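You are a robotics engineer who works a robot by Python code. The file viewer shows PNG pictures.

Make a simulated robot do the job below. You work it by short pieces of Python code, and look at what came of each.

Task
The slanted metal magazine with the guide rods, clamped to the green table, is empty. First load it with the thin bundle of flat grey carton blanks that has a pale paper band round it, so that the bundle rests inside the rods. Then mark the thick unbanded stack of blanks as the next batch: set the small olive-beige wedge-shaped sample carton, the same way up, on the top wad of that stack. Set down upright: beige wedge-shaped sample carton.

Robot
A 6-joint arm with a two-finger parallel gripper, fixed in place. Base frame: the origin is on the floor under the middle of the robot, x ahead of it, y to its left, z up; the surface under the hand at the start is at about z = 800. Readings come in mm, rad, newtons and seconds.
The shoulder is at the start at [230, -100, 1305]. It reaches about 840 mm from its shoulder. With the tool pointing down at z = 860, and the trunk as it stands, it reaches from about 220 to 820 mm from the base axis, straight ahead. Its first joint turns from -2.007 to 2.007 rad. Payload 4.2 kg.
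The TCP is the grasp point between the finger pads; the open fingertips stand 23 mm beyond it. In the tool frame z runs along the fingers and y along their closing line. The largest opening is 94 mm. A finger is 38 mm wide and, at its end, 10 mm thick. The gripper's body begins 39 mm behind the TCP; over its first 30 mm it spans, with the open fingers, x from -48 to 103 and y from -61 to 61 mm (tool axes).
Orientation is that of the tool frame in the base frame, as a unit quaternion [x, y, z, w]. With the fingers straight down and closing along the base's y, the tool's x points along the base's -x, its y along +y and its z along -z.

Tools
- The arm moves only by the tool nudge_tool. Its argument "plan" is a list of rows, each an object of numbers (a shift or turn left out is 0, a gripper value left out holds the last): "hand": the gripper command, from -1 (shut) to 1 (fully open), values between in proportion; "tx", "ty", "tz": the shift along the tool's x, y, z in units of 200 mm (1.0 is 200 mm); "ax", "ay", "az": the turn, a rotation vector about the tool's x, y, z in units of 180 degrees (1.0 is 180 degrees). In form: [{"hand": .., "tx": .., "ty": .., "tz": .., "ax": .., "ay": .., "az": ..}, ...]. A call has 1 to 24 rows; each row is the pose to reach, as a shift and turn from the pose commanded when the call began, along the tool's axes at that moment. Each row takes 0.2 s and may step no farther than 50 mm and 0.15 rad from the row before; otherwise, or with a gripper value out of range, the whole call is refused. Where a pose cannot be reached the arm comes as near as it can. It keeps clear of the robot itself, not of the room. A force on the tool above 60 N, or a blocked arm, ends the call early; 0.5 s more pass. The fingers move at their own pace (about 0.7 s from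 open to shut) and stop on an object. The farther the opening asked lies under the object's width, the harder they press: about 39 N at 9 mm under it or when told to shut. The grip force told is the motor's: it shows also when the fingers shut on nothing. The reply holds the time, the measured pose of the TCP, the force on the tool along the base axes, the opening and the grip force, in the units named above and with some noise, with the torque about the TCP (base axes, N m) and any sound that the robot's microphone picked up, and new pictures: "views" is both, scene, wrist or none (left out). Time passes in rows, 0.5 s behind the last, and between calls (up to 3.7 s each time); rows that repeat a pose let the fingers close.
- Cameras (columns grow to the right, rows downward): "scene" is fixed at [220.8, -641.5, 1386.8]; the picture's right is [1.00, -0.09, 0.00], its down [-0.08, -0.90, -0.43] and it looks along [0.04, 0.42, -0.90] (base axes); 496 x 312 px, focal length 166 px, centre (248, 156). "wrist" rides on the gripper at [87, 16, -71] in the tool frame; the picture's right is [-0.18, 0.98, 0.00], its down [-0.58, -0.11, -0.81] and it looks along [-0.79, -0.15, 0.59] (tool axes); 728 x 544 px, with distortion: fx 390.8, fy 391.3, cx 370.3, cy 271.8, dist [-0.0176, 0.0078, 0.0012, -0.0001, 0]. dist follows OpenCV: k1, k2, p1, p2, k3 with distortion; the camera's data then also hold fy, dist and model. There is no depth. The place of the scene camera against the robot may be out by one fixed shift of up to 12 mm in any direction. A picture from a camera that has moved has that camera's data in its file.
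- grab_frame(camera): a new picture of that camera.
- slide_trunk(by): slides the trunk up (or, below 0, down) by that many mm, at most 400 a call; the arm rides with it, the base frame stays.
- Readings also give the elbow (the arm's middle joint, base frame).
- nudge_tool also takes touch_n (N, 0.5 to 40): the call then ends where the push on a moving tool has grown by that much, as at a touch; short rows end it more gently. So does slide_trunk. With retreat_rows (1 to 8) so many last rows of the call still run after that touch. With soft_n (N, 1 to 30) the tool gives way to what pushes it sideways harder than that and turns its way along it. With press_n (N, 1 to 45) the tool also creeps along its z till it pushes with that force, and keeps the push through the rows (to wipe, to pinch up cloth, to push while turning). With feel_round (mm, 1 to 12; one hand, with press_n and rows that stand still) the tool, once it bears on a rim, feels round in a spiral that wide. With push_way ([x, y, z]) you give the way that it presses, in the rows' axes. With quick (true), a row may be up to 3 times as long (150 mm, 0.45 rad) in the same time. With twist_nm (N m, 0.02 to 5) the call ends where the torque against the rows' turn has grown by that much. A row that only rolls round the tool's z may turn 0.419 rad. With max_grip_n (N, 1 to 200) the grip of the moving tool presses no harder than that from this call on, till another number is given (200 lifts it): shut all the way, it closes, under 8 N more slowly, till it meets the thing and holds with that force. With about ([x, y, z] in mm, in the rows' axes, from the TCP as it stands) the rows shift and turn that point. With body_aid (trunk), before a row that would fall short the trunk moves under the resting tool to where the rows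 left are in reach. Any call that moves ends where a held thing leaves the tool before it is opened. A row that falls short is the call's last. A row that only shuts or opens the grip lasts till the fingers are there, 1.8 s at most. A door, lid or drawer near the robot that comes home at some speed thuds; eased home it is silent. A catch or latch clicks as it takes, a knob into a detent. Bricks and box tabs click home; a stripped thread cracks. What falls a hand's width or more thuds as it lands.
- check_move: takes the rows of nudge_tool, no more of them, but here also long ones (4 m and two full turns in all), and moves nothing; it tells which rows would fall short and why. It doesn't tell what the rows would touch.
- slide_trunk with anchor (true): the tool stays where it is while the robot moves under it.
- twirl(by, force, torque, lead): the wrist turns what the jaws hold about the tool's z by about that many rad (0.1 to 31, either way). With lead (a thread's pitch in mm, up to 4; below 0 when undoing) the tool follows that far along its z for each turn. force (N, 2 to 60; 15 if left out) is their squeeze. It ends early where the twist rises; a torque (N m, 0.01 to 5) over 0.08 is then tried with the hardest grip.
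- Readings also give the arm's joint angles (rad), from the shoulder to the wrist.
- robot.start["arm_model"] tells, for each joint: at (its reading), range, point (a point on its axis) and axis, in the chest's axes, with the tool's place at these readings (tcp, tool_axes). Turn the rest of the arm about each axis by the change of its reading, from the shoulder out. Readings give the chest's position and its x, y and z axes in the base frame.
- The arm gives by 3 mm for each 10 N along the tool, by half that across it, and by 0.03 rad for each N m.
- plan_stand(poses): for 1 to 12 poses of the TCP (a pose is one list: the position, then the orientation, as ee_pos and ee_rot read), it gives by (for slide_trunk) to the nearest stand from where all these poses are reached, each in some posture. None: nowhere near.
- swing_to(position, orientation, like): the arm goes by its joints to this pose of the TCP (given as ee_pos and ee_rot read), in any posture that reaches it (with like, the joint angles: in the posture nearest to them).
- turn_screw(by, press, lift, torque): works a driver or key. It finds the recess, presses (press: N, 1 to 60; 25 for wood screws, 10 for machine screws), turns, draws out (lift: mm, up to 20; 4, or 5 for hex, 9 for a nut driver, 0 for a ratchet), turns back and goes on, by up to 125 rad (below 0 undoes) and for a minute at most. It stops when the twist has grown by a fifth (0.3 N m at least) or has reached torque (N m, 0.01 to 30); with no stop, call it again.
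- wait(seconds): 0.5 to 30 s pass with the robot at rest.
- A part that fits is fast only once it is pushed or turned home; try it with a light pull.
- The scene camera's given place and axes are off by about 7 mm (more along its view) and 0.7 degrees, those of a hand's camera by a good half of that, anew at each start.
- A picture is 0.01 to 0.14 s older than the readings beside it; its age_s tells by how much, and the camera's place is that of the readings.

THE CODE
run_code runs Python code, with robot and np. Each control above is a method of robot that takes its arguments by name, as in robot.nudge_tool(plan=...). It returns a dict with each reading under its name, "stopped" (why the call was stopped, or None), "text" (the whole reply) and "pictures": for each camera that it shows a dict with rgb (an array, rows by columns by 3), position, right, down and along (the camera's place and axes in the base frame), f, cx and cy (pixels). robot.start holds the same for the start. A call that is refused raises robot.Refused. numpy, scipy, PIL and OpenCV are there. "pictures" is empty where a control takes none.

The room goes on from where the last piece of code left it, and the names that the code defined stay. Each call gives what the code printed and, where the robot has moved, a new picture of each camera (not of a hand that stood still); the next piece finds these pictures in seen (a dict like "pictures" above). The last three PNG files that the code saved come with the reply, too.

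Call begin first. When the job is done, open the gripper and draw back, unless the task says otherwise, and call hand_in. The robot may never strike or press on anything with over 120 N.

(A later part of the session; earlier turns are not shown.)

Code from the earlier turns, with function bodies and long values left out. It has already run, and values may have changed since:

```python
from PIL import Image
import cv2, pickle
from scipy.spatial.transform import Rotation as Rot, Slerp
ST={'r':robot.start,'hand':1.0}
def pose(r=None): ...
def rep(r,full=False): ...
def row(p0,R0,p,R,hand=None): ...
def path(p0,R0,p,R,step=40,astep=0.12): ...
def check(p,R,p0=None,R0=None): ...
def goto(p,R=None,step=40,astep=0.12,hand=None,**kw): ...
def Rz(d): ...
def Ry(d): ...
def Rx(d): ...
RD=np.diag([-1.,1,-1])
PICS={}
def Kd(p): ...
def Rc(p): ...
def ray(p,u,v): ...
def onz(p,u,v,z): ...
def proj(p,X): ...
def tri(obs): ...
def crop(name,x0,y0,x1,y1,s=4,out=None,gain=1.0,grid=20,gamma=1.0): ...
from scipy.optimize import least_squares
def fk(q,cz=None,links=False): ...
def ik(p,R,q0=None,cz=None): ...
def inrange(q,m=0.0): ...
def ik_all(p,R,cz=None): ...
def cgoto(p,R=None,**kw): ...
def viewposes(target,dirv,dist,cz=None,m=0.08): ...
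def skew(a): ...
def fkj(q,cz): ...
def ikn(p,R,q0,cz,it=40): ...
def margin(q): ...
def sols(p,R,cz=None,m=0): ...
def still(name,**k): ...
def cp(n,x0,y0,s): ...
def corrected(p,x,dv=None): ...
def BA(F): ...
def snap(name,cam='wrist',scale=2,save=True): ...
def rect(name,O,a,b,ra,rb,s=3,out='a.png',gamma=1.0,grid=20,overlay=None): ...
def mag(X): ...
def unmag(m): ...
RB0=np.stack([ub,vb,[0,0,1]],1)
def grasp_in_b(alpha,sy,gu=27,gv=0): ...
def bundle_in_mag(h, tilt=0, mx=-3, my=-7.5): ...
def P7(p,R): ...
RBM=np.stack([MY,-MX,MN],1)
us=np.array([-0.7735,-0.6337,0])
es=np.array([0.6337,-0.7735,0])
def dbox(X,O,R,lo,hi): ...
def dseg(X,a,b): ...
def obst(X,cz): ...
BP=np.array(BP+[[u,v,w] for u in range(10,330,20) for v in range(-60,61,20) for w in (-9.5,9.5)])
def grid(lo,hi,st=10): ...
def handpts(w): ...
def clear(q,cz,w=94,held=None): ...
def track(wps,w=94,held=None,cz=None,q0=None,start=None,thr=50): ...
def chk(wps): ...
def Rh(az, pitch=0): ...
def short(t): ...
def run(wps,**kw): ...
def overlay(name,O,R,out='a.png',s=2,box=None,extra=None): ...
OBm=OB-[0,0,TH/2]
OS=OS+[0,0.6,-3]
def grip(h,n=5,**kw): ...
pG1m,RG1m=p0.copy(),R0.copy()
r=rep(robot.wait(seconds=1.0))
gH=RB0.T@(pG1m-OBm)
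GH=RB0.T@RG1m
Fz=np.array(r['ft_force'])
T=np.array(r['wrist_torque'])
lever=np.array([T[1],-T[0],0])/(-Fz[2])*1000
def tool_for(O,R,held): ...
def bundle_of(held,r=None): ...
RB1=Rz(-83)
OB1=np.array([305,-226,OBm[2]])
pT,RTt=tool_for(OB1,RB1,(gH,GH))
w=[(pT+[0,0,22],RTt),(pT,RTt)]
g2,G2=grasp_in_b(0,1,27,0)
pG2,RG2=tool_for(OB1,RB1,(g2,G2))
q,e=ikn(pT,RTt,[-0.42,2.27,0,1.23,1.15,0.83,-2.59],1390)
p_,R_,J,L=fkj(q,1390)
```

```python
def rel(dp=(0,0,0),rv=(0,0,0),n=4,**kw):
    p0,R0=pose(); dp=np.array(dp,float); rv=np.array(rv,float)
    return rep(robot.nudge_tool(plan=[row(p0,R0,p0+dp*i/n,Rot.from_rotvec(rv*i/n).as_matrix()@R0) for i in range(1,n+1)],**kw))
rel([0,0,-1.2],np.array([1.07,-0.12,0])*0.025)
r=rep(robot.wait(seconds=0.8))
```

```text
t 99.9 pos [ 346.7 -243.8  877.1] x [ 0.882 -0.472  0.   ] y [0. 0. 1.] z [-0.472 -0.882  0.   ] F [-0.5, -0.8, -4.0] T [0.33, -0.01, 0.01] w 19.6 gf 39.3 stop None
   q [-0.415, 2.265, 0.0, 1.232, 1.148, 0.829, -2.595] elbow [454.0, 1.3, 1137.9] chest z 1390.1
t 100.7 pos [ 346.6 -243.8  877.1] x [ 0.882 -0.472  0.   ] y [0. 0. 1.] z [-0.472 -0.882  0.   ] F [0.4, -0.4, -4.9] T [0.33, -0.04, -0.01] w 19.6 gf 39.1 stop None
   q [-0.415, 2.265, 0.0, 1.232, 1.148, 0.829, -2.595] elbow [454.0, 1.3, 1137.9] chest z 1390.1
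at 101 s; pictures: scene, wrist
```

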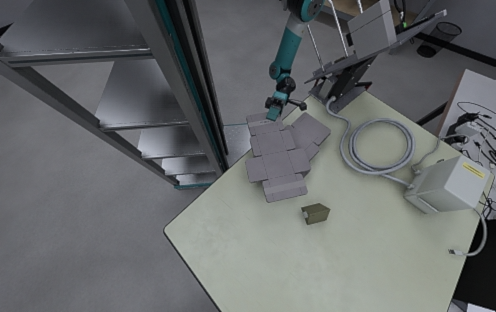

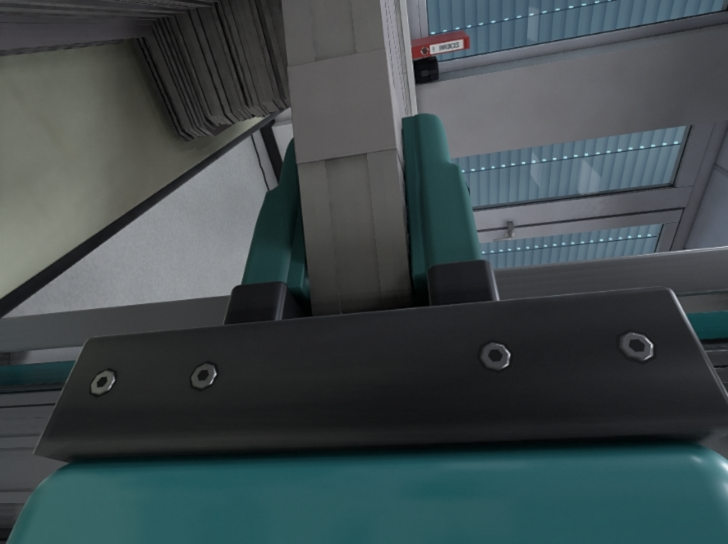

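```python
rel([0,0,-1.0],np.array([0.33,-0.04,0])*0.025,n=3)
rep(robot.wait(seconds=0.6))
OBp,RBp=bundle_of((gH,GH)); print(OBp,np.degrees(np.arctan2(RBp[1,0],RBp[0,0])))
grip(-0.4,3); grip(0.2,3)
p0,R0=pose()
w=[(p0-35*R0[:,2]+[-5,5,0],Rh(-112)),([335,-165,900],Rh(-100)),([340,-150,1000],Rh(-85,12)),([335,-185,1010],Rh(-85,12)@Rz(80))]
track(w,w=56,thr=70)
g,G=(np.zeros(3),np.eye(3))
# clearance of the hand to the bundle on the way out
Xb=OBp+BP@RBp.T
from scipy.spatial import cKDTree
kt=cKDTree(Xb); a,A=pose()
for b,B in w:
    print([round(kt.query(x+handpts(56)@X.T)[0].min()) for x,X in path(a,A,np.array(b,float),B,10,0.08)]); a,A=np.array(b,float),B
run(w[:1],step=8,astep=0.04,touch_n=4)
run(w[1:],step=15,astep=0.08)
still('w24',save=False); overlay('w24',OBp,RBp,s=3,box=(150,0,620,320))
```

```text
t 101.7 pos [ 346.2 -243.7  876.6] x [ 0.882 -0.471  0.001] y [-0.001  0.     1.   ] z [-0.471 -0.882 -0.   ] F [0.3, -0.1, -3.4] T [-0.01, 0.03, 0.01] w 19.6 gf 39.0 stop None
   q [-0.417, 2.267, 0.0, 1.23, 1.148, 0.831, -2.595] elbow [453.1, -1.2, 1135.7] chest z 1390.1
t 102.3 pos [ 346.2 -243.7  876.6] x [ 0.882 -0.471  0.001] y [-0.001  0.     1.   ] z [-0.471 -0.882 -0.   ] F [0.4, 0.6, -3.4] T [-0.02, -0.03, 0.05] w 19.6 gf 39.3 stop None
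   q [-0.417, 2.267, 0.0, 1.23, 1.148, 0.831, -2.597] elbow [453.1, -1.2, 1135.7] chest z 1390.1
[ 305.99  -225.431  876.51 ] -82.90946133560404
t 104.0 pos [ 346.3 -244.1  874.6] x [ 0.883 -0.469 -0.012] y [-0.006 -0.036  0.999] z [-0.469 -0.882 -0.035] F [-0.4, 0.3, -0.1] T [-0.02, -0.01, 0.0] w 27.8 gf 0.0 stop None
   q [-0.407, 2.244, 0.0, 1.265, 1.105, 0.799, -2.569] elbow [458.1, -1.3, 1144.9] chest z 1390.1
t 104.9 pos [ 346.3 -244.1  874.5] x [ 0.882 -0.472 -0.015] y [-0.004 -0.038  0.999] z [-0.472 -0.881 -0.036] F [0.6, -0.2, 0.0] T [-0.01, 0.02, 0.02] w 56.8 gf 0.0 stop None
   q [-0.407, 2.246, 0.0, 1.264, 1.105, 0.799, -2.571] elbow [458.1, -1.3, 1144.9] chest z 1390.1
0 [ 358. -208.  876.] q [-0.62  2.25  0.    1.24  1.08  0.92 -2.54] marg 0.38 err 0.000 dq 0.11 {'fore-rodC': 65, 'wrist-table': 35, 'wrist-stack': 55, 'wrist-plate': 49, 'hand-table': 13, 'hand-stack': 3}
1 [ 335. -165.  900.] q [-0.98  2.14  0.    1.51  0.74  0.93 -2.2 ] marg 0.50 err 0.000 dq 0.13 {'fore-rodC': 62, 'wrist-plate': 68, 'hand-table': 36, 'hand-stack': 32}
2 [ 340. -150. 1000.] q [-1.17  1.79  0.    2.12  0.55  0.5  -1.96] marg 0.45 err 0.000 dq 0.12 {'fore-rodC': 67}
3 [ 335. -185. 1010.] q [-1.11  1.84  0.    2.19  0.58  0.37 -0.53] marg 0.37 err 0.000 dq 0.08 {}
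[13, 17, 17, 18]
[15, 11, 8, 12, 20, 28]
[30, 32, 35, 38, 42, 48, 54, 62, 69, 77, 86]
[85, 84, 82, 81, 80, 79, 79, 79, 79, 80, 80, 81, 83, 85, 87, 89, 92, 95]
t 106.8 pos [ 358.  -209.5  873.3] x [ 0.926 -0.377 -0.003] y [ 0.003 -0.001  1.   ] z [-0.377 -0.926  0.001] F [0.3, 0.6, 0.7] T [-0.01, -0.03, 0.01] w 56.8 gf 0.0 stop None
   q [-0.614, 2.258, 0.0, 1.225, 1.089, 0.918, -2.559] elbow [432.0, 42.5, 1139.1] chest z 1390.1
t 108.0 pos [ 335.5 -162.9  901.4] x [ 0.986 -0.166  0.003] y [-0.003  0.002  1.   ] z [-0.166 -0.986  0.001] F [-0.4, -0.2, 0.3] T [-0.01, 0.01, 0.02] w 56.8 gf 0.1 stop None
   q [-0.984, 2.133, 0.0, 1.518, 0.74, 0.925, -2.197] elbow [384.7, 130.0, 1170.7] chest z 1390.1
t 109.7 pos [ 341.2 -150.8  999.6] x [ 0.996  0.084 -0.004] y [ 0.021 -0.207  0.978] z [ 0.082 -0.975 -0.208] F [0.4, -0.4, 0.5] T [-0.01, -0.02, -0.01] w 56.8 gf 0.1 stop None
   q [-1.164, 1.796, 0.0, 2.121, 0.55, 0.49, -1.965] elbow [364.1, 205.5, 1277.3] chest z 1390.1
t 113.7 pos [ 333.6 -183.9 1010.7] x [ 0.185 -0.189  0.965] y [-0.979 -0.12   0.164] z [ 0.085 -0.975 -0.207] F [-0.4, 0.5, 0.0] T [-0.04, -0.01, -0.04] w 56.8 gf 0.1 stop None
   q [-1.124, 1.84, 0.0, 2.197, 0.564, 0.374, -0.517] elbow [370.6, 195.6, 1261.6] chest z 1390.1
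at 114 s; pictures: scene, wrist, a.png
```

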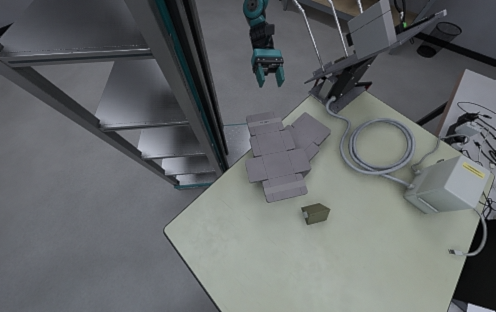

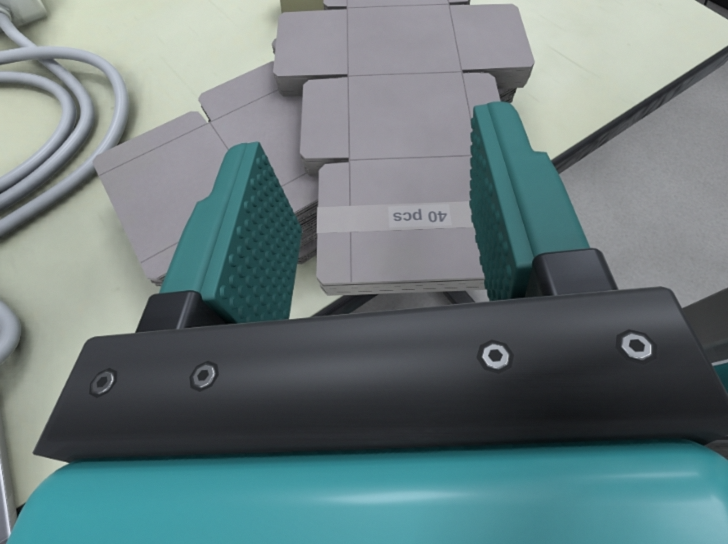

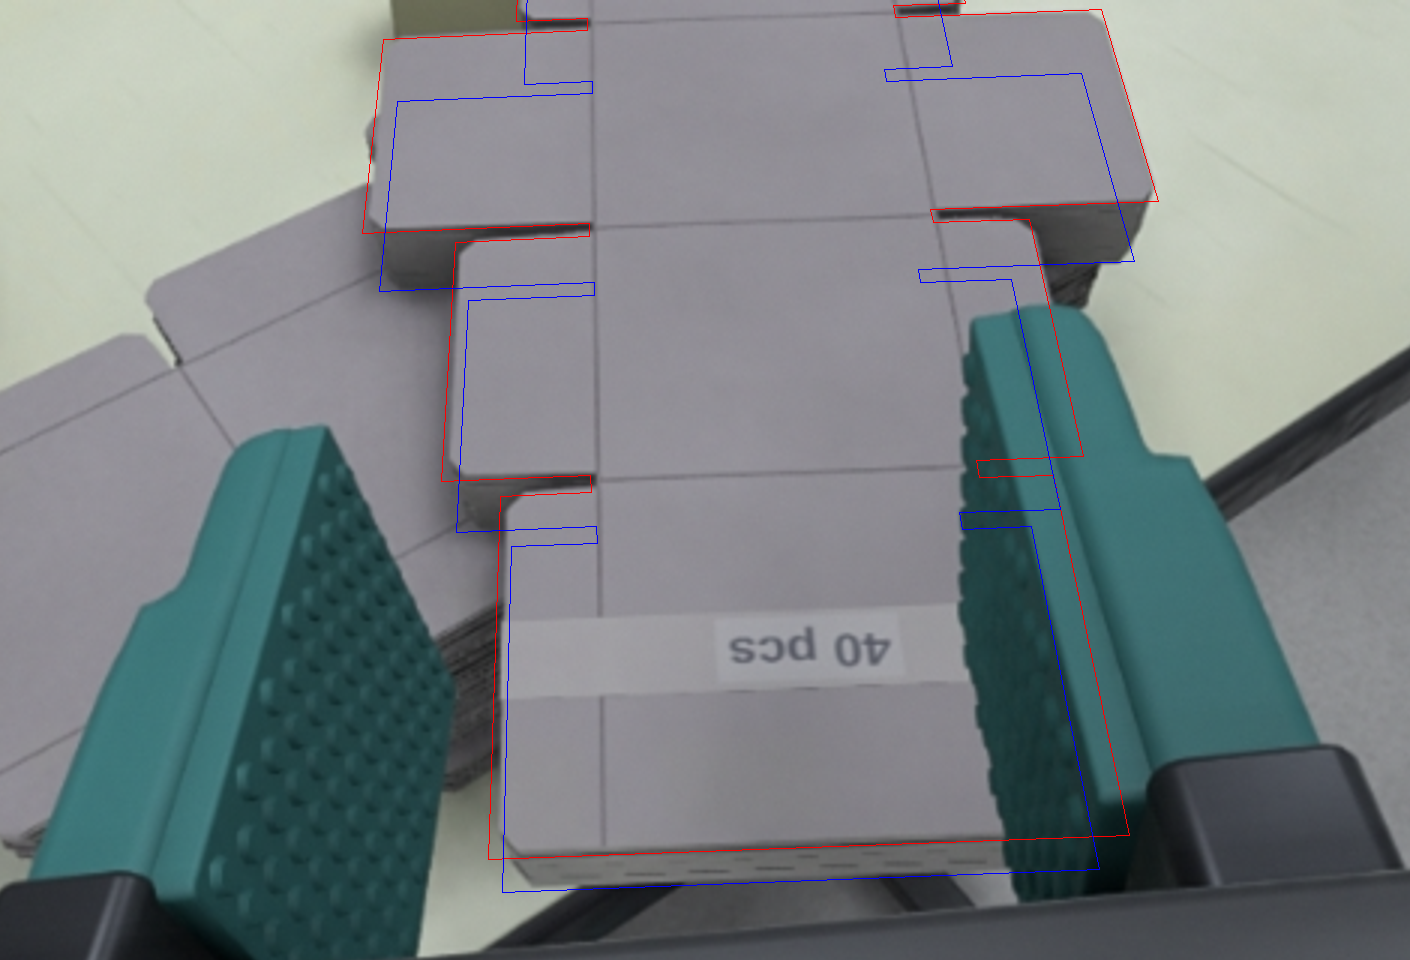

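```python
c24=cp('w24',150,0,3)
model={'N0':(-1,45.4),'N1':(92.2,45.4),'N2':(176.1,45.4),'N3':(261.7,45.4),'S1':(92.2,-45.4),'S2':(176.1,-45.4),'S3':(261.7,-45.4)}
def fit_flat(obs,O,az,z=886.2):
    def f(x):
        R=Rz(x[2]); return np.concatenate([proj(o[0],np.array([x[0],x[1],z])+R@np.array([*model[k],0]))[0]-o[1:] for k,o in obs])
    s=least_squares(f,[O[0],O[1],az]); print('fit',s.x,'res',np.abs(s.fun).max().round(2)); return s.x
x=fit_flat([('N0',c24(605,851)),('N1',c24(598,481)),('N2',c24(594,227)),('N3',c24(591,23)),('S2',c24(935,213)),('S3',c24(897,10))],OBp,-83)
print('stack st1 check',proj('w24',OS+92.4*us+45.4*es)[0],c24(180,365))
OB2=np.array([(x[0]+OBp[0])/2,(x[1]+OBp[1])/2,876.5]); RB2=Rz((x[2]-82.91)/2)
g2,G2=grasp_in_b(0,1,26,0); pG2,RG2=tool_for(OB2,RB2,(g2,G2)); H2=(g2,G2); print(pG2)
WA=[([335,-150,1000],Rh(-83,12)),(pG2-100*RG2[:,2]+[0,0,30],RG2),(pG2-70*RG2[:,2],RG2),(pG2,RG2)]
q=track(WA,w=57); print(chk(WA))
def bundle_in_mag(h,tilt=0,mx=-3,my=-9):
    R=RBM@Ry(tilt); piv=unmag([mx,my,h]); return piv-R@np.array([259.,0,0]),R
def ins(h,tilt=0,mx=-3,my=-9): return tool_for(*bundle_in_mag(h,tilt,mx,my),H2)
WB=[(pG2+[0,0,30],RG2),([315,-100,920],Rh(-86)),([315,130,900],Rh(-88,5)),([330,260,900],Rh(-88,45)),([380,380,1000],Rh(-88,90)),([380,380,1100],Rz(110)@RD),([390,380,1250],Rz(33)@RD),([430,360,1400],Rz(33)@RD@Rx(-10)),ins(470,0,-40),ins(400),ins(200),ins(62),ins(24,10)]
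track(WB,w=20,held=H2,q0=q,start=(pG2,RG2),thr=60); print(chk(WA+WB[:7])); 
```

```text
fit [ 303.537 -226.681  -82.501] res 1.06
stack st1 check [208.71  120.329] ('w24', 209.5, 121.16666666666667)
[ 308.065 -251.845  876.5  ]
0 [ 335. -150. 1000.] q [-1.23  1.8   0.    2.13  0.52  0.49 -1.94] marg 0.37 err 0.000 dq 0.09 {}
1 [ 295. -153.  906.] q [-1.46  2.13  0.    1.64  0.39  0.9  -1.89] marg 0.50 err 0.000 dq 0.09 {}
2 [ 299. -182.  876.] q [-1.42  2.25  0.    1.52  0.44  0.89 -1.92] marg 0.46 err 0.000 dq 0.04 {}
3 [ 308. -252.  876.] q [-1.24  2.36  0.    1.54  0.63  0.7  -2.01] marg 0.34 err 0.000 dq 0.07 {'hand-table': 29, 'hand-stack': 20}
every row is in reach
0 [ 308. -252.  906.] q [-1.22  2.29  0.    1.69  0.61  0.63 -1.97] marg 0.38 err 0.000 dq 0.07 {'hand-table': 49, 'hand-stack': 20, 'bundle-stack': 15, 'bundle-carton': 24}
1 [ 315. -100.  920.] q [-1.38  2.03  0.    1.6   0.52  1.02 -2.02] marg 0.45 err 0.000 dq 0.05 {'hand-stack': 41, 'bundle-stack': 32, 'bundle-carton': 49}
2 [315. 130. 900.] q [-1.51  1.95  0.    1.02  0.5   1.55 -2.1 ] marg 0.42 err 0.191 dq 0.50 {'bundle-stack': 16, 'bundle-column': 16}
3 [330. 260. 900.] q [-1.43  1.76  0.    0.97  0.33  1.18 -2.01] marg 0.20 err 0.165 dq 0.70 {'bundle-column': 23}
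4 [ 380.  380. 1000.] q [-1.27  1.3   0.    1.43 -0.    0.41 -1.91] marg 0.55 err 0.000 dq 0.09 {}
5 [ 380.  380. 1100.] q [-1.27  1.05  0.    1.58 -0.    0.5  -0.65] marg 0.69 err 0.000 dq 0.08 {}
6 [ 390.  380. 1250.] q [-1.25  0.74  0.    1.62 -0.    0.78  0.67] marg 0.69 err 0.000 dq 0.08 {}
7 [ 430.  360. 1400.] q [-1.06  0.49  0.    1.56 -0.29  0.99  0.74] marg 0.73 err 0.000 dq 0.05 {}
8 [ 531.  177. 1368.] q [-0.33  0.45  0.    1.95 -0.9   0.69  0.37] marg 0.57 err 0.000 dq 0.07 {}
9 [ 592.  151. 1324.] q [-0.23  0.63  0.    1.8  -0.91  0.74  0.28] marg 0.56 err 0.000 dq 0.05 {'bundle-rodA': 29}
10 [ 677.   19. 1200.] q [ 0.06  0.99  0.    1.55 -0.85  0.84 -0.04] marg 0.57 err 0.000 dq 0.04 {'hand-block': 42, 'bundle-rodA': 1, 'bundle-rodB': 3, 'bundle-rodC': 4}
11 [ 735.  -72. 1115.] q [ 0.23  1.36  0.    1.02 -1.02  1.04  0.04] marg 0.45 err 0.000 dq 0.12 {'wrist-plate': 32, 'wrist-right': 44, 'hand-plate': 1, 'hand-post': 45, 'hand-block': 21, 'hand-right': 25, 'bundle-plate': 52, 'bundle-block': 4, 'bundle-right': 18, 'bundle-rodA': 4, 'bundle-rodB': 4, 'bundle-rodC': 4}
12 [ 733.  -68. 1113.] q [ 0.15  1.2   0.    1.29 -0.61  0.9  -0.28] marg 0.62 err 0.001 dq 0.17 {'wrist-plate': 36, 'wrist-right': 46, 'hand-plate': 4, 'hand-post': 44, 'hand-block': 11, 'hand-right': 25, 'bundle-table': 47, 'bundle-plate': 2, 'bundle-post': 12, 'bundle-block': 4, 'bundle-right': 3, 'bundle-rodA': 4, 'bundle-rodB': 2, 'bundle-rodC': 2}
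would fall short: row 7, 8 (row 7: the arm can't take that pose from this posture; short by 79.0 mm and 0.017 rad; another posture of the arm reaches the last pose; with body_aid the robot looks for a place from which the rows are in reach)
at 114 s; pictures: scene, wrist
```

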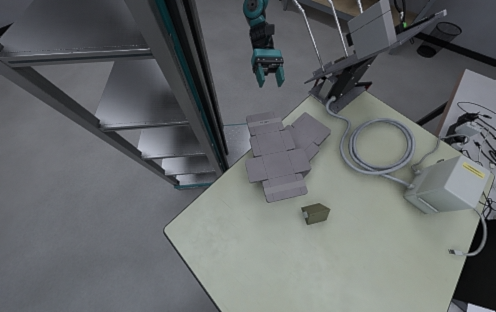

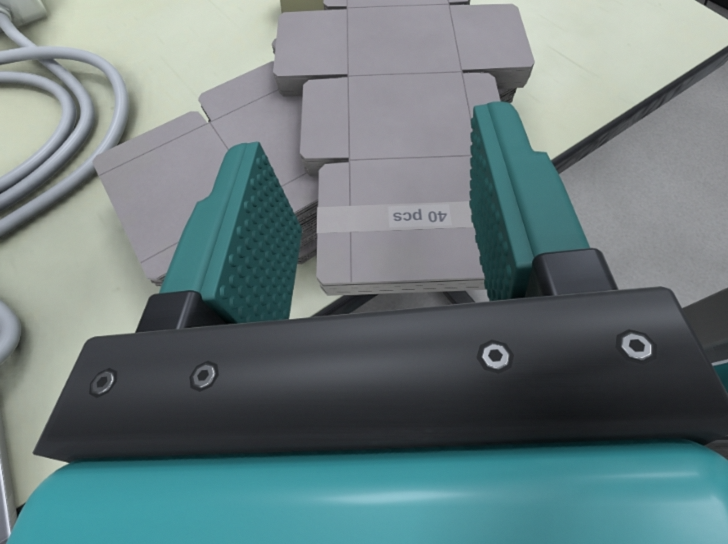

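```python
WB=[(pG2+[0,0,35],RG2),([325,-130,980],Rh(-85,8)),([330,0,1010],Rh(-87,22)),([330,130,980],Rh(-88,42)),([340,270,960],Rh(-90,70)),([380,380,1000],Rh(-92,90)),([380,380,1100],Rz(110)@RD),([390,380,1250],Rz(33)@RD),([430,360,1400],Rz(33)@RD@Rx(-10)),ins(470,0,-40)]
WC=[ins(400,0,-3,-4),ins(330,0,-3,-4),ins(270,0,-3,-8),ins(230),ins(80),ins(24,10)]
track(WB+WC,w=20,held=H2,q0=q,start=(pG2,RG2),thr=70); print(chk(WA[-1:]+WB+WC)); 
```

```text
0 [ 308. -252.  912.] q [-1.21  2.28  0.    1.71  0.61  0.62 -1.96] marg 0.38 err 0.000 dq 0.09 {'hand-table': 50, 'hand-stack': 20, 'bundle-stack': 18, 'bundle-carton': 26}
1 [ 325. -130.  980.] q [-1.28  1.85  0.    1.99  0.48  0.67 -1.94] marg 0.48 err 0.000 dq 0.06 {'hand-stack': 44, 'bundle-stack': 39, 'bundle-carton': 51}
2 [ 330.    0. 1010.] q [-1.34  1.51  0.    1.99  0.38  0.78 -1.95] marg 0.56 err 0.000 dq 0.05 {'wrist-rodC': 57, 'bundle-stack': 20}
3 [330. 130. 980.] q [-1.36  1.42  0.    1.77  0.25  0.76 -1.91] marg 0.59 err 0.000 dq 0.04 {'wrist-rodC': 56, 'hand-rodC': 36, 'bundle-table': 33, 'bundle-stack': 6}
4 [340. 270. 960.] q [-1.34  1.37  0.    1.58  0.09  0.53 -1.84] marg 0.60 err 0.000 dq 0.03 {'hand-rodC': 33}
5 [ 380.  380. 1000.] q [-1.27  1.3   0.    1.43 -0.    0.41 -1.84] marg 0.63 err 0.000 dq 0.03 {}
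6 [ 380.  380. 1100.] q [-1.27  1.05  0.    1.58 -0.    0.5  -0.65] marg 0.69 err 0.000 dq 0.08 {}
7 [ 390.  380. 1250.] q [-1.25  0.74  0.    1.62 -0.    0.78  0.67] marg 0.69 err 0.000 dq 0.08 {}
8 [ 430.  360. 1400.] q [-1.06  0.49  0.    1.56 -0.29  0.99  0.74] marg 0.73 err 0.000 dq 0.05 {}
9 [ 531.  177. 1368.] q [-0.33  0.45  0.    1.95 -0.9   0.69  0.37] marg 0.57 err 0.000 dq 0.07 {}
10 [ 590.  154. 1320.] q [-0.24  0.63  0.    1.81 -0.9   0.72  0.27] marg 0.57 err 0.000 dq 0.05 {'bundle-rodA': 31}
11 [ 620.  108. 1277.] q [-0.13  0.74  0.    1.77 -0.87  0.75  0.13] marg 0.58 err 0.000 dq 0.04 {'bundle-rodA': 6, 'bundle-rodB': 31, 'bundle-rodC': 15}
12 [ 647.   66. 1243.] q [-0.04  0.85  0.    1.69 -0.85  0.79  0.03] marg 0.60 err 0.001 dq 0.03 {'bundle-rodA': 6, 'bundle-rodB': 13, 'bundle-rodC': 8}
13 [ 664.   39. 1219.] q [ 0.02  0.92  0.    1.62 -0.85  0.82 -0.02] marg 0.61 err 0.001 dq 0.03 {'hand-block': 61, 'bundle-rodA': 5, 'bundle-rodB': 2, 'bundle-rodC': 4}
14 [ 728.  -60. 1126.] q [ 0.2   1.29  0.    1.13 -0.96  1.   -0.02] marg 0.50 err 0.000 dq 0.09 {'wrist-plate': 46, 'wrist-block': 65, 'wrist-right': 51, 'hand-plate': 19, 'hand-post': 63, 'hand-block': 21, 'hand-right': 25, 'bundle-block': 4, 'bundle-right': 19, 'bundle-rodA': 4, 'bundle-rodB': 4, 'bundle-rodC': 4}
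15 [ 733.  -68. 1113.] q [ 0.15  1.2   0.    1.29 -0.61  0.9  -0.28] marg 0.64 err 0.000 dq 0.13 {'wrist-plate': 46, 'wrist-block': 61, 'wrist-right': 50, 'hand-plate': 11, 'hand-post': 44, 'hand-block': 11, 'hand-right': 25, 'bundle-table': 47, 'bundle-plate': 2, 'bundle-post': 12, 'bundle-block': 4, 'bundle-right': 3, 'bundle-rodA': 4, 'bundle-rodB': 2, 'bundle-rodC': 2}
every row is in reach
at 114 s; pictures: scene, wrist
```

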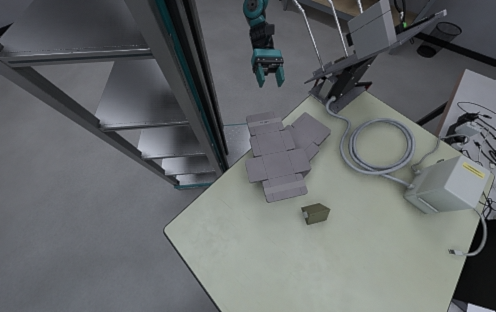

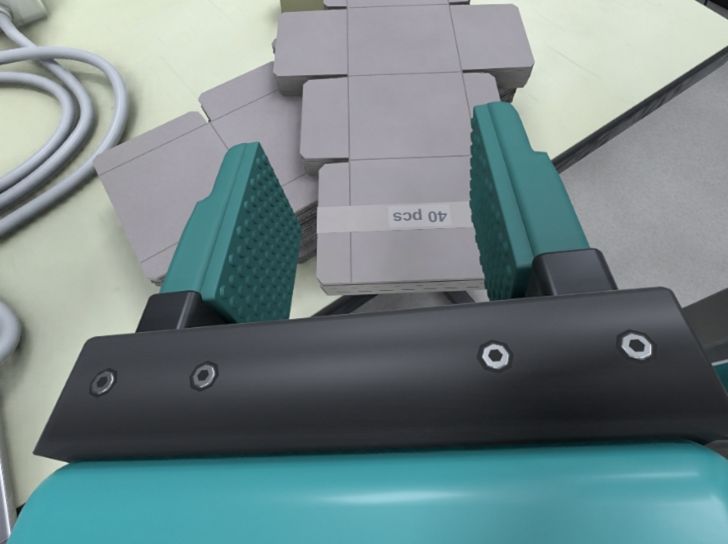

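```python
WB=[(pG2+[0,0,35],RG2),([318,-130,985],Rh(-84,5)),([312,0,1020],Rh(-85,16)),([305,130,990],Rh(-85,35)),([305,270,960],Rh(-85,65)),([330,370,960],Rh(-88,85)),([380,385,1000],Rh(-92,90)),([380,380,1100],Rz(110)@RD),([390,380,1250],Rz(33)@RD),([430,360,1400],Rz(33)@RD@Rx(-10)),ins(470,0,-40)]
track(WB[:7],w=20,held=H2,q0=q,start=(pG2,RG2),thr=70); print(chk(WA[-1:]+WB+WC))
cgoto([335,-150,1000],Rh(-72,18),step=15,astep=0.1); still('w25',save=False); overlay('w25',OB2,RB2,s=4,box=(200,0,520,320))
```

```text
0 [ 308. -252.  912.] q [-1.21  2.28  0.    1.71  0.61  0.62 -1.96] marg 0.38 err 0.000 dq 0.09 {'hand-table': 50, 'hand-stack': 20, 'bundle-stack': 18, 'bundle-carton': 26}
1 [ 318. -130.  985.] q [-1.34  1.86  0.    1.98  0.46  0.73 -1.92] marg 0.48 err 0.000 dq 0.05 {'hand-stack': 44, 'bundle-stack': 41, 'bundle-carton': 53}
2 [ 312.    0. 1020.] q [-1.42  1.53  0.    1.97  0.36  0.89 -1.92] marg 0.53 err 0.000 dq 0.05 {'bundle-stack': 60, 'bundle-column': 70}
3 [305. 130. 990.] q [-1.46  1.44  0.    1.73  0.27  0.91 -1.9 ] marg 0.50 err 0.000 dq 0.04 {'hand-rodC': 63, 'bundle-table': 59, 'bundle-stack': 31, 'bundle-column': 61}
4 [305. 270. 960.] q [-1.44  1.39  0.    1.54  0.12  0.63 -1.84] marg 0.50 err 0.000 dq 0.04 {'hand-rodC': 62, 'bundle-column': 55}
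5 [330. 370. 960.] q [-1.37  1.4   0.    1.37  0.02  0.45 -1.81] marg 0.53 err 0.000 dq 0.03 {'bundle-column': 58}
6 [ 380.  385. 1000.] q [-1.27  1.31  0.    1.4  -0.    0.43 -1.84] marg 0.61 err 0.000 dq 0.03 {}
every row is in reach
t 117.7 pos [ 333.7 -150.9  999.8] x [ 0.951  0.309 -0.003] y [ 0.096 -0.286  0.953] z [ 0.293 -0.907 -0.302] F [0.3, 0.4, -0.7] T [0.02, 0.03, 0.0] w 56.8 gf 0.1 stop None
   q [-1.412, 1.815, 0.0, 2.224, 0.471, 0.298, -1.876] elbow [281.1, 226.2, 1270.2] chest z 1390.1
at 118 s; pictures: scene, wrist, a.png
```

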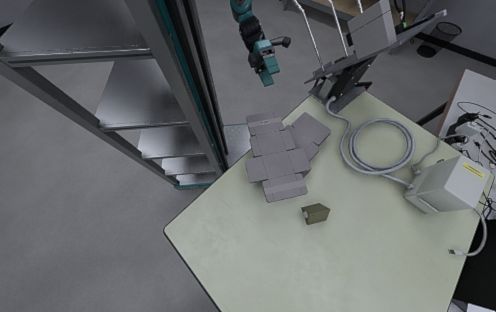

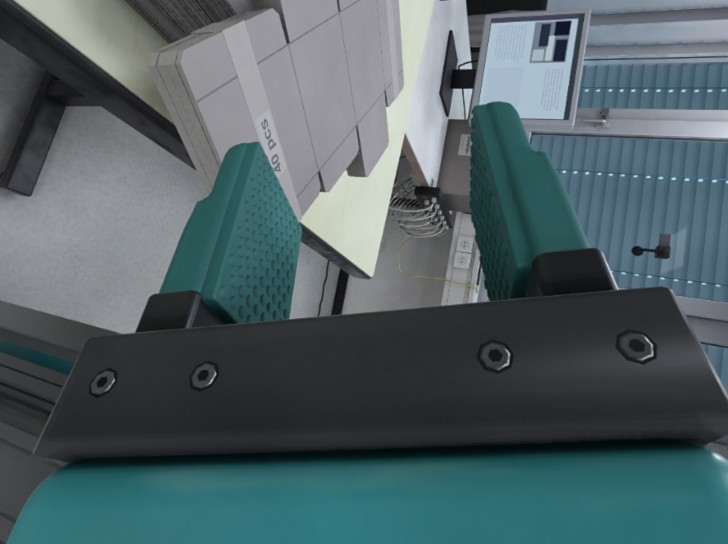

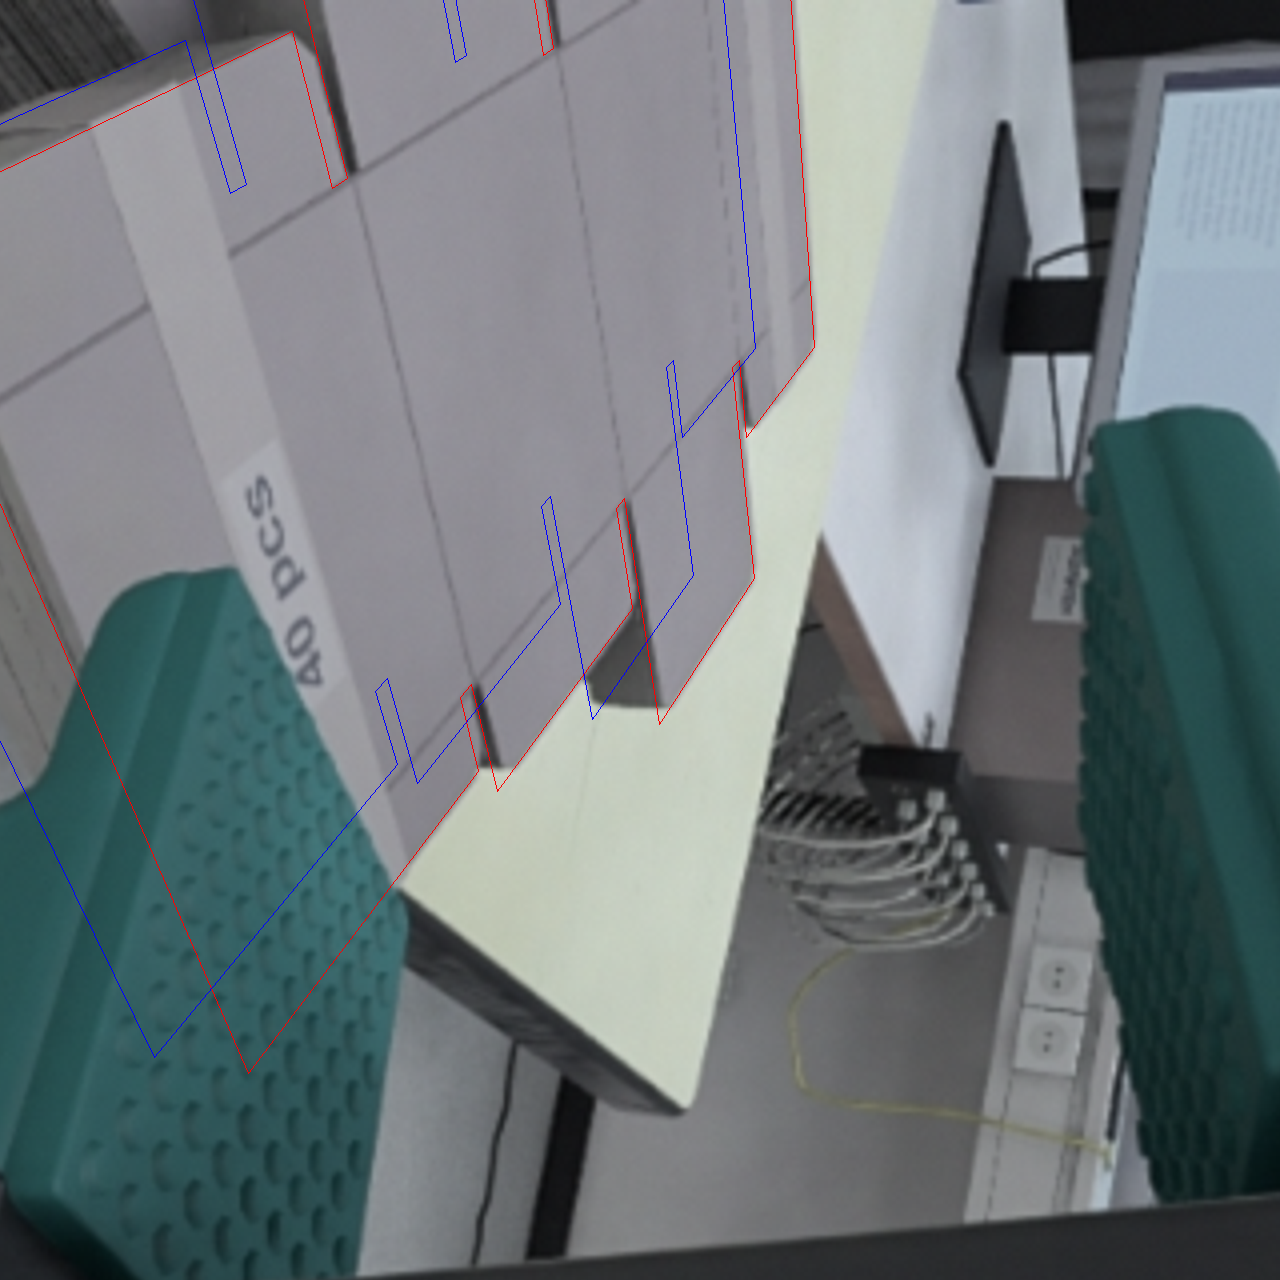

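```python
c25=cp('w25',200,0,4)
obs=[('N0',c24(605,851)),('N1',c24(598,481)),('N2',c24(594,227)),('N3',c24(591,23)),('S2',c24(935,213)),('S3',c24(897,10)),('N1',c25(353,175)),('N2',c25(557,47)),('S1',c25(474,682)),('S2',c25(626,498)),('S3',c25(740,360))]
for z in (886.2,887,888): x=fit_flat(obs,OBp,-83,z)
x=fit_flat(obs,OBp,-83,887); fit_flat(obs[6:],OBp,-83,887)
OB2=np.array([x[0],x[1],876.8]); RB2=Rz(x[2]); pG2,RG2=tool_for(OB2,RB2,H2)
w=[(pG2-100*RG2[:,2]+[0,0,30],RG2),(pG2-70*RG2[:,2],RG2)]
run(w,step=15,astep=0.08)
ST['r']=robot.wait(seconds=0.6)
goto(pG2-8*RG2[:,2],RG2,step=8,touch_n=4)
ST['r']=robot.wait(seconds=0.6)
goto(pG2,RG2,step=3,touch_n=4)
still('g5',save=False); overlay('g5',OB2,RB2,s=3,box=(200,0,520,330))
print(pose()[0]-pG2, Rot.from_matrix(pose()[1]@RG2.T).as_rotvec())
```

```text
fit [ 304.109 -227.524  -82.47 ] res 1.98
fit [ 304.13  -226.699  -82.457] res 2.4
fit [ 304.155 -225.67   -82.44 ] res 2.94
fit [ 304.13  -226.699  -82.457] res 2.4
fit [ 305.214 -228.325  -82.655] res 0.74
t 120.1 pos [ 296.7 -152.3  907.4] x [0.992 0.128 0.004] y [-0.004  0.001  1.   ] z [ 0.128 -0.992  0.002] F [0.1, 0.3, -0.4] T [0.02, 0.04, -0.01] w 56.8 gf 0.1 stop None
   q [-1.463, 2.129, 0.0, 1.649, 0.389, 0.899, -1.88] elbow [260.4, 178.0, 1175.6] chest z 1390.1
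t 121.2 pos [ 296.4 -184.4  875.4] x [0.992 0.128 0.004] y [-0.004 -0.002  1.   ] z [ 0.128 -0.992 -0.001] F [-0.2, 0.3, 0.1] T [0.02, -0.02, -0.02] w 56.8 gf 0.1 stop None
   q [-1.44, 2.253, 0.0, 1.527, 0.421, 0.888, -1.902] elbow [263.8, 144.2, 1138.7] chest z 1390.1
t 124.7 pos [ 305.6 -244.5  876.9] x [ 0.991  0.137 -0.007] y [ 0.007 -0.002  1.   ] z [ 0.137 -0.991 -0.003] F [-0.2, -0.2, -0.7] T [0.04, -0.04, 0.0] w 56.8 gf 0.1 stop None
   q [-1.29, 2.349, 0.0, 1.553, 0.572, 0.721, -1.981] elbow [290.7, 117.4, 1117.7] chest z 1390.1
t 126.4 pos [ 308.5 -251.5  875.7] x [ 0.991  0.131 -0.007] y [ 0.007 -0.001  1.   ] z [ 0.131 -0.991 -0.002] F [0.7, 0.0, 0.5] T [0.01, 0.0, 0.01] w 56.8 gf 0.1 stop None
   q [-1.237, 2.361, 0.0, 1.55, 0.62, 0.695, -2.007] elbow [302.7, 108.0, 1117.6] chest z 1390.1
[ 0.957  0.974 -1.1  ] [ 0.001  0.009 -0.001]
at 127 s; pictures: scene, wrist, a.png
```

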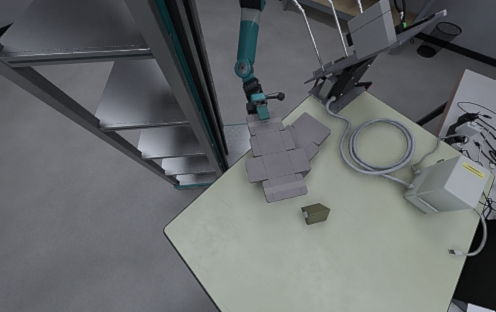

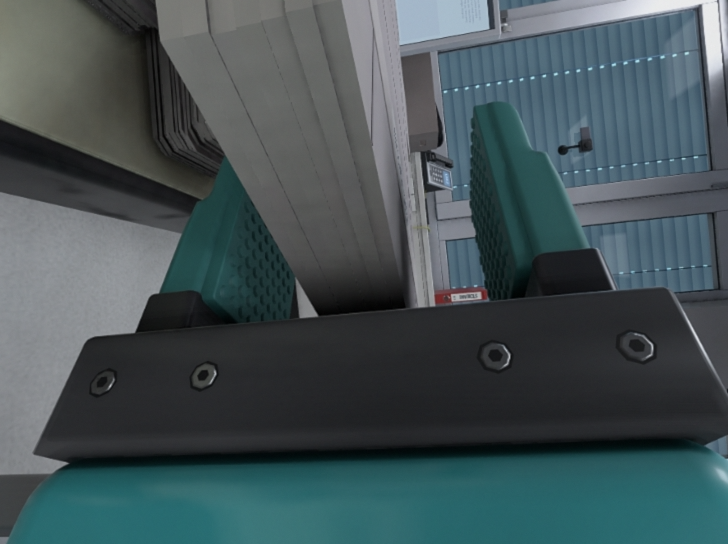

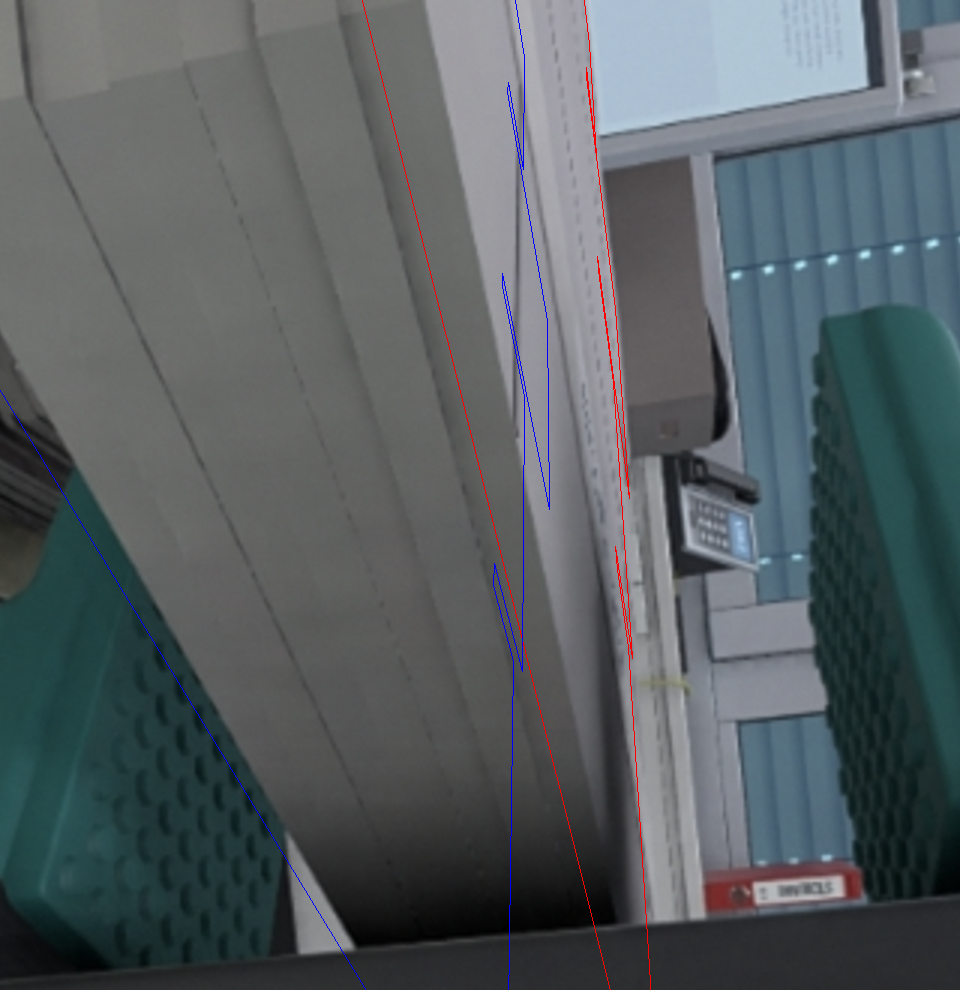

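```python
rel([0,0,1.0],[0,-0.007,0],n=2)
grip(-0.4,2); grip(-1,4)
rep(robot.wait(seconds=0.6)); snap('g6',save=False)
p0,R0=pose(); OB2=np.array([305,-226.8,p0[2]]); RB2=Rz(-82.65)
gH2=RB2.T@(p0-OB2); GH2=RB2.T@R0; print(gH2,GH2)
goto(p0+[0,0,35],R0,step=4)
r=rep(robot.wait(seconds=1.0)); snap('g7',save=False)
Image.fromarray(np.hstack([PICS['g6']['rgb'][:330,140:520],PICS['g7']['rgb'][:330,140:520]])).resize((1520,660)).save('a.png')
```

```text
t 127.5 pos [ 308.4 -251.1  876.9] x [0.992 0.128 0.002] y [-0.001 -0.002  1.   ] z [ 0.128 -0.992 -0.001] F [-0.5, -0.4, -0.3] T [-0.01, -0.01, 0.0] w 56.8 gf 0.0 stop None
   q [-1.229, 2.361, 0.0, 1.55, 0.63, 0.693, -2.005] elbow [304.3, 107.1, 1116.9] chest z 1390.1
t 128.3 pos [ 308.4 -250.6  876.9] x [0.992 0.128 0.002] y [-0.001 -0.002  1.   ] z [ 0.128 -0.992 -0.001] F [0.1, -0.3, 0.4] T [-0.03, -0.03, 0.0] w 28.0 gf 0.0 stop None
   q [-1.23, 2.36, 0.0, 1.55, 0.628, 0.695, -2.005] elbow [303.9, 106.0, 1113.8] chest z 1390.1
t 129.5 pos [ 308.2 -252.1  876.8] x [0.992 0.127 0.   ] y [ 0.    -0.007  1.   ] z [ 0.127 -0.992 -0.007] F [-0.3, 0.3, -0.3] T [0.17, 0.06, 0.01] w 19.8 gf 39.2 stop None
   q [-1.229, 2.36, 0.0, 1.552, 0.628, 0.689, -2.007] elbow [303.9, 106.0, 1113.8] chest z 1390.1
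t 130.1 pos [ 308.2 -252.1  876.8] x [0.992 0.127 0.   ] y [ 0.    -0.007  1.   ] z [ 0.127 -0.992 -0.007] F [0.0, 0.5, 0.6] T [0.15, 0.04, 0.01] w 19.8 gf 39.1 stop None
   q [-1.229, 2.36, 0.0, 1.552, 0.628, 0.689, -2.007] elbow [303.9, 106.0, 1113.8] chest z 1390.1
[25.501 -0.063  0.   ] [[ 0.001  0.007  1.   ]
 [ 1.    -0.    -0.001]
 [ 0.     1.    -0.007]]
t 133.0 pos [ 309.6 -250.8  912.4] x [0.992 0.127 0.003] y [-0.003 -0.002  1.   ] z [ 0.127 -0.992 -0.001] F [0.5, 0.5, -6.8] T [1.04, 0.16, 0.01] w 19.8 gf 38.8 stop None
   q [-1.206, 2.278, 0.0, 1.719, 0.618, 0.616, -1.958] elbow [317.4, 125.8, 1134.1] chest z 1390.1
t 134.0 pos [ 307.9 -252.1  913.1] x [0.992 0.127 0.003] y [-0.003 -0.002  1.   ] z [ 0.127 -0.992 -0.001] F [-0.1, 0.4, -7.5] T [1.04, 0.19, -0.03] w 19.8 gf 39.1 stop None
   q [-1.203, 2.278, 0.0, 1.721, 0.62, 0.613, -1.958] elbow [317.5, 126.1, 1134.6] chest z 1390.1
at 134 s; pictures: scene, wrist, a.png
```

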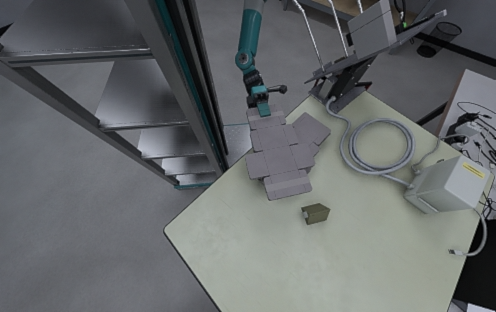

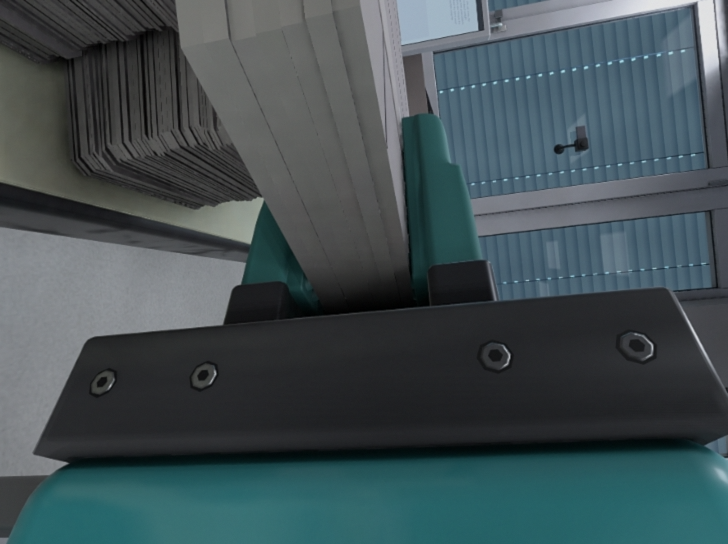

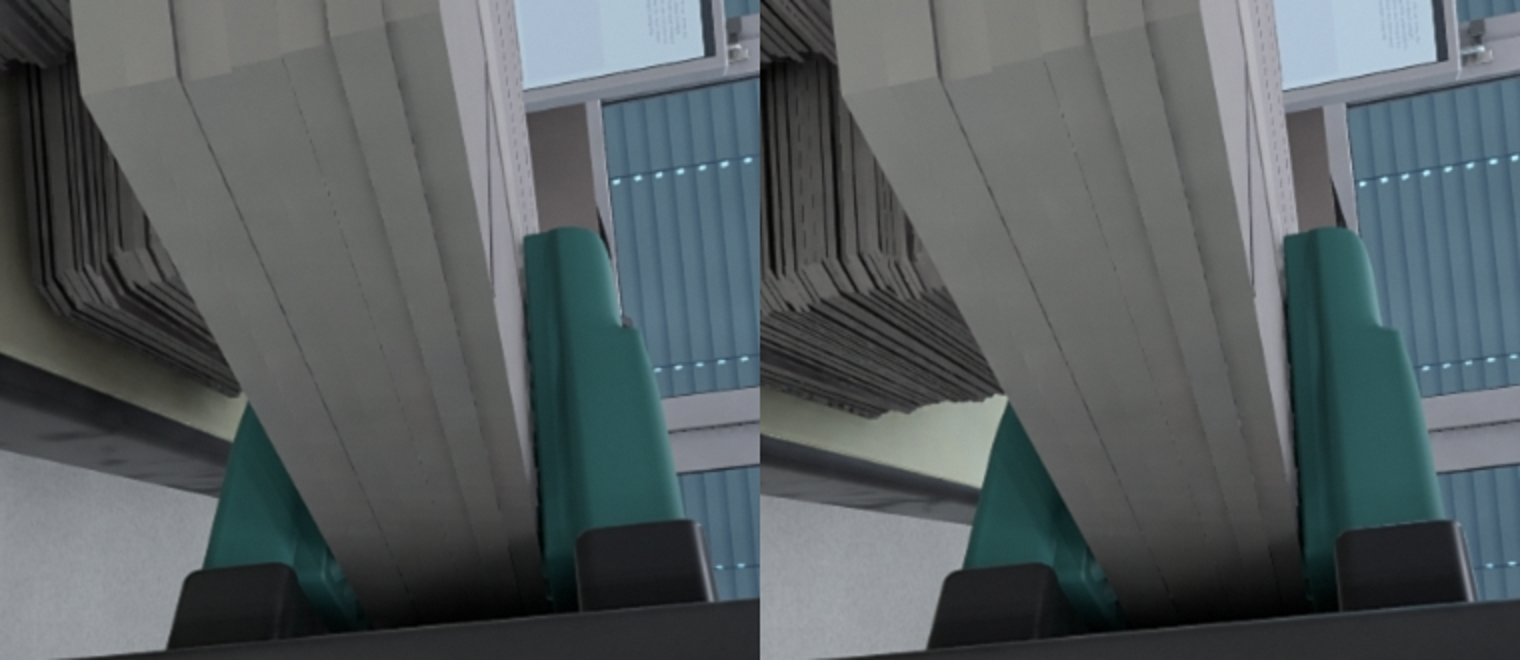

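```python
H2=(np.array([25.5,0,0]),G2)
run(WB[1:5],step=15,astep=0.05)
rep(robot.wait(seconds=0.5)); snap('g8',save=False)
def slip(a,b):
    A=cv2.cvtColor(PICS[a]['rgb'],cv2.COLOR_RGB2GRAY).astype(np.float32); B=cv2.cvtColor(PICS[b]['rgb'],cv2.COLOR_RGB2GRAY).astype(np.float32)
    def hp(X): X=np.log(X+5); return cv2.GaussianBlur(X,(0,0),1)-cv2.GaussianBlur(X,(0,0),4)
    A=hp(A);B=hp(B); t=A[12:90,225:345]; m=cv2.matchTemplate(B[0:110,205:365],t,cv2.TM_CCOEFF_NORMED); _,v,_,l=cv2.minMaxLoc(m)
    print('slip px',l[0]-20,l[1]-12,'score',round(v,2))
slip('g7','g8')
```

```text
t 136.3 pos [ 316.7 -129.3  984.9] x [0.994 0.109 0.006] y [ 0.003 -0.083  0.997] z [ 0.109 -0.991 -0.083] F [-0.2, -0.1, -7.1] T [1.03, 0.14, -0.02] w 19.8 gf 39.0 stop None
   q [-1.347, 1.864, 0.0, 1.979, 0.454, 0.73, -1.908] elbow [302.5, 213.0, 1250.5] chest z 1390.0
t 138.6 pos [ 313.9   -1.1 1019. ] x [ 0.996  0.085 -0.007] y [ 0.03  -0.275  0.961] z [ 0.08  -0.958 -0.276] F [0.1, -0.1, -7.7] T [1.02, 0.1, 0.01] w 19.8 gf 38.9 stop None
   q [-1.417, 1.532, 0.0, 1.974, 0.365, 0.883, -1.929] elbow [283.1, 249.4, 1368.2] chest z 1390.1
t 141.4 pos [305.5 130.  990.7] x [0.996 0.087 0.002] y [ 0.048 -0.57   0.82 ] z [ 0.072 -0.817 -0.572] F [-0.3, 0.1, -7.4] T [0.84, 0.07, -0.03] w 19.8 gf 38.6 stop None
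   q [-1.459, 1.435, 0.0, 1.735, 0.267, 0.906, -1.895] elbow [272.1, 249.9, 1400.1] chest z 1390.1
t 144.0 pos [304.6 271.4 961. ] x [0.996 0.087 0.006] y [ 0.077 -0.906  0.417] z [ 0.041 -0.415 -0.909] F [0.5, 0.5, -7.2] T [0.44, 0.01, 0.01] w 19.8 gf 38.8 stop None
   q [-1.44, 1.388, 0.0, 1.548, 0.115, 0.625, -1.834] elbow [274.6, 248.5, 1418.1] chest z 1390.1
t 144.5 pos [304.  270.6 961.2] x [0.996 0.085 0.004] y [ 0.075 -0.903  0.422] z [ 0.039 -0.421 -0.906] F [0.3, 0.3, -7.1] T [0.43, 0.01, 0.01] w 19.8 gf 38.9 stop None
   q [-1.44, 1.388, 0.0, 1.546, 0.115, 0.63, -1.834] elbow [274.6, 248.5, 1418.1] chest z 1390.1
slip px 0 0 score 0.9
at 144 s; pictures: scene, wrist
```

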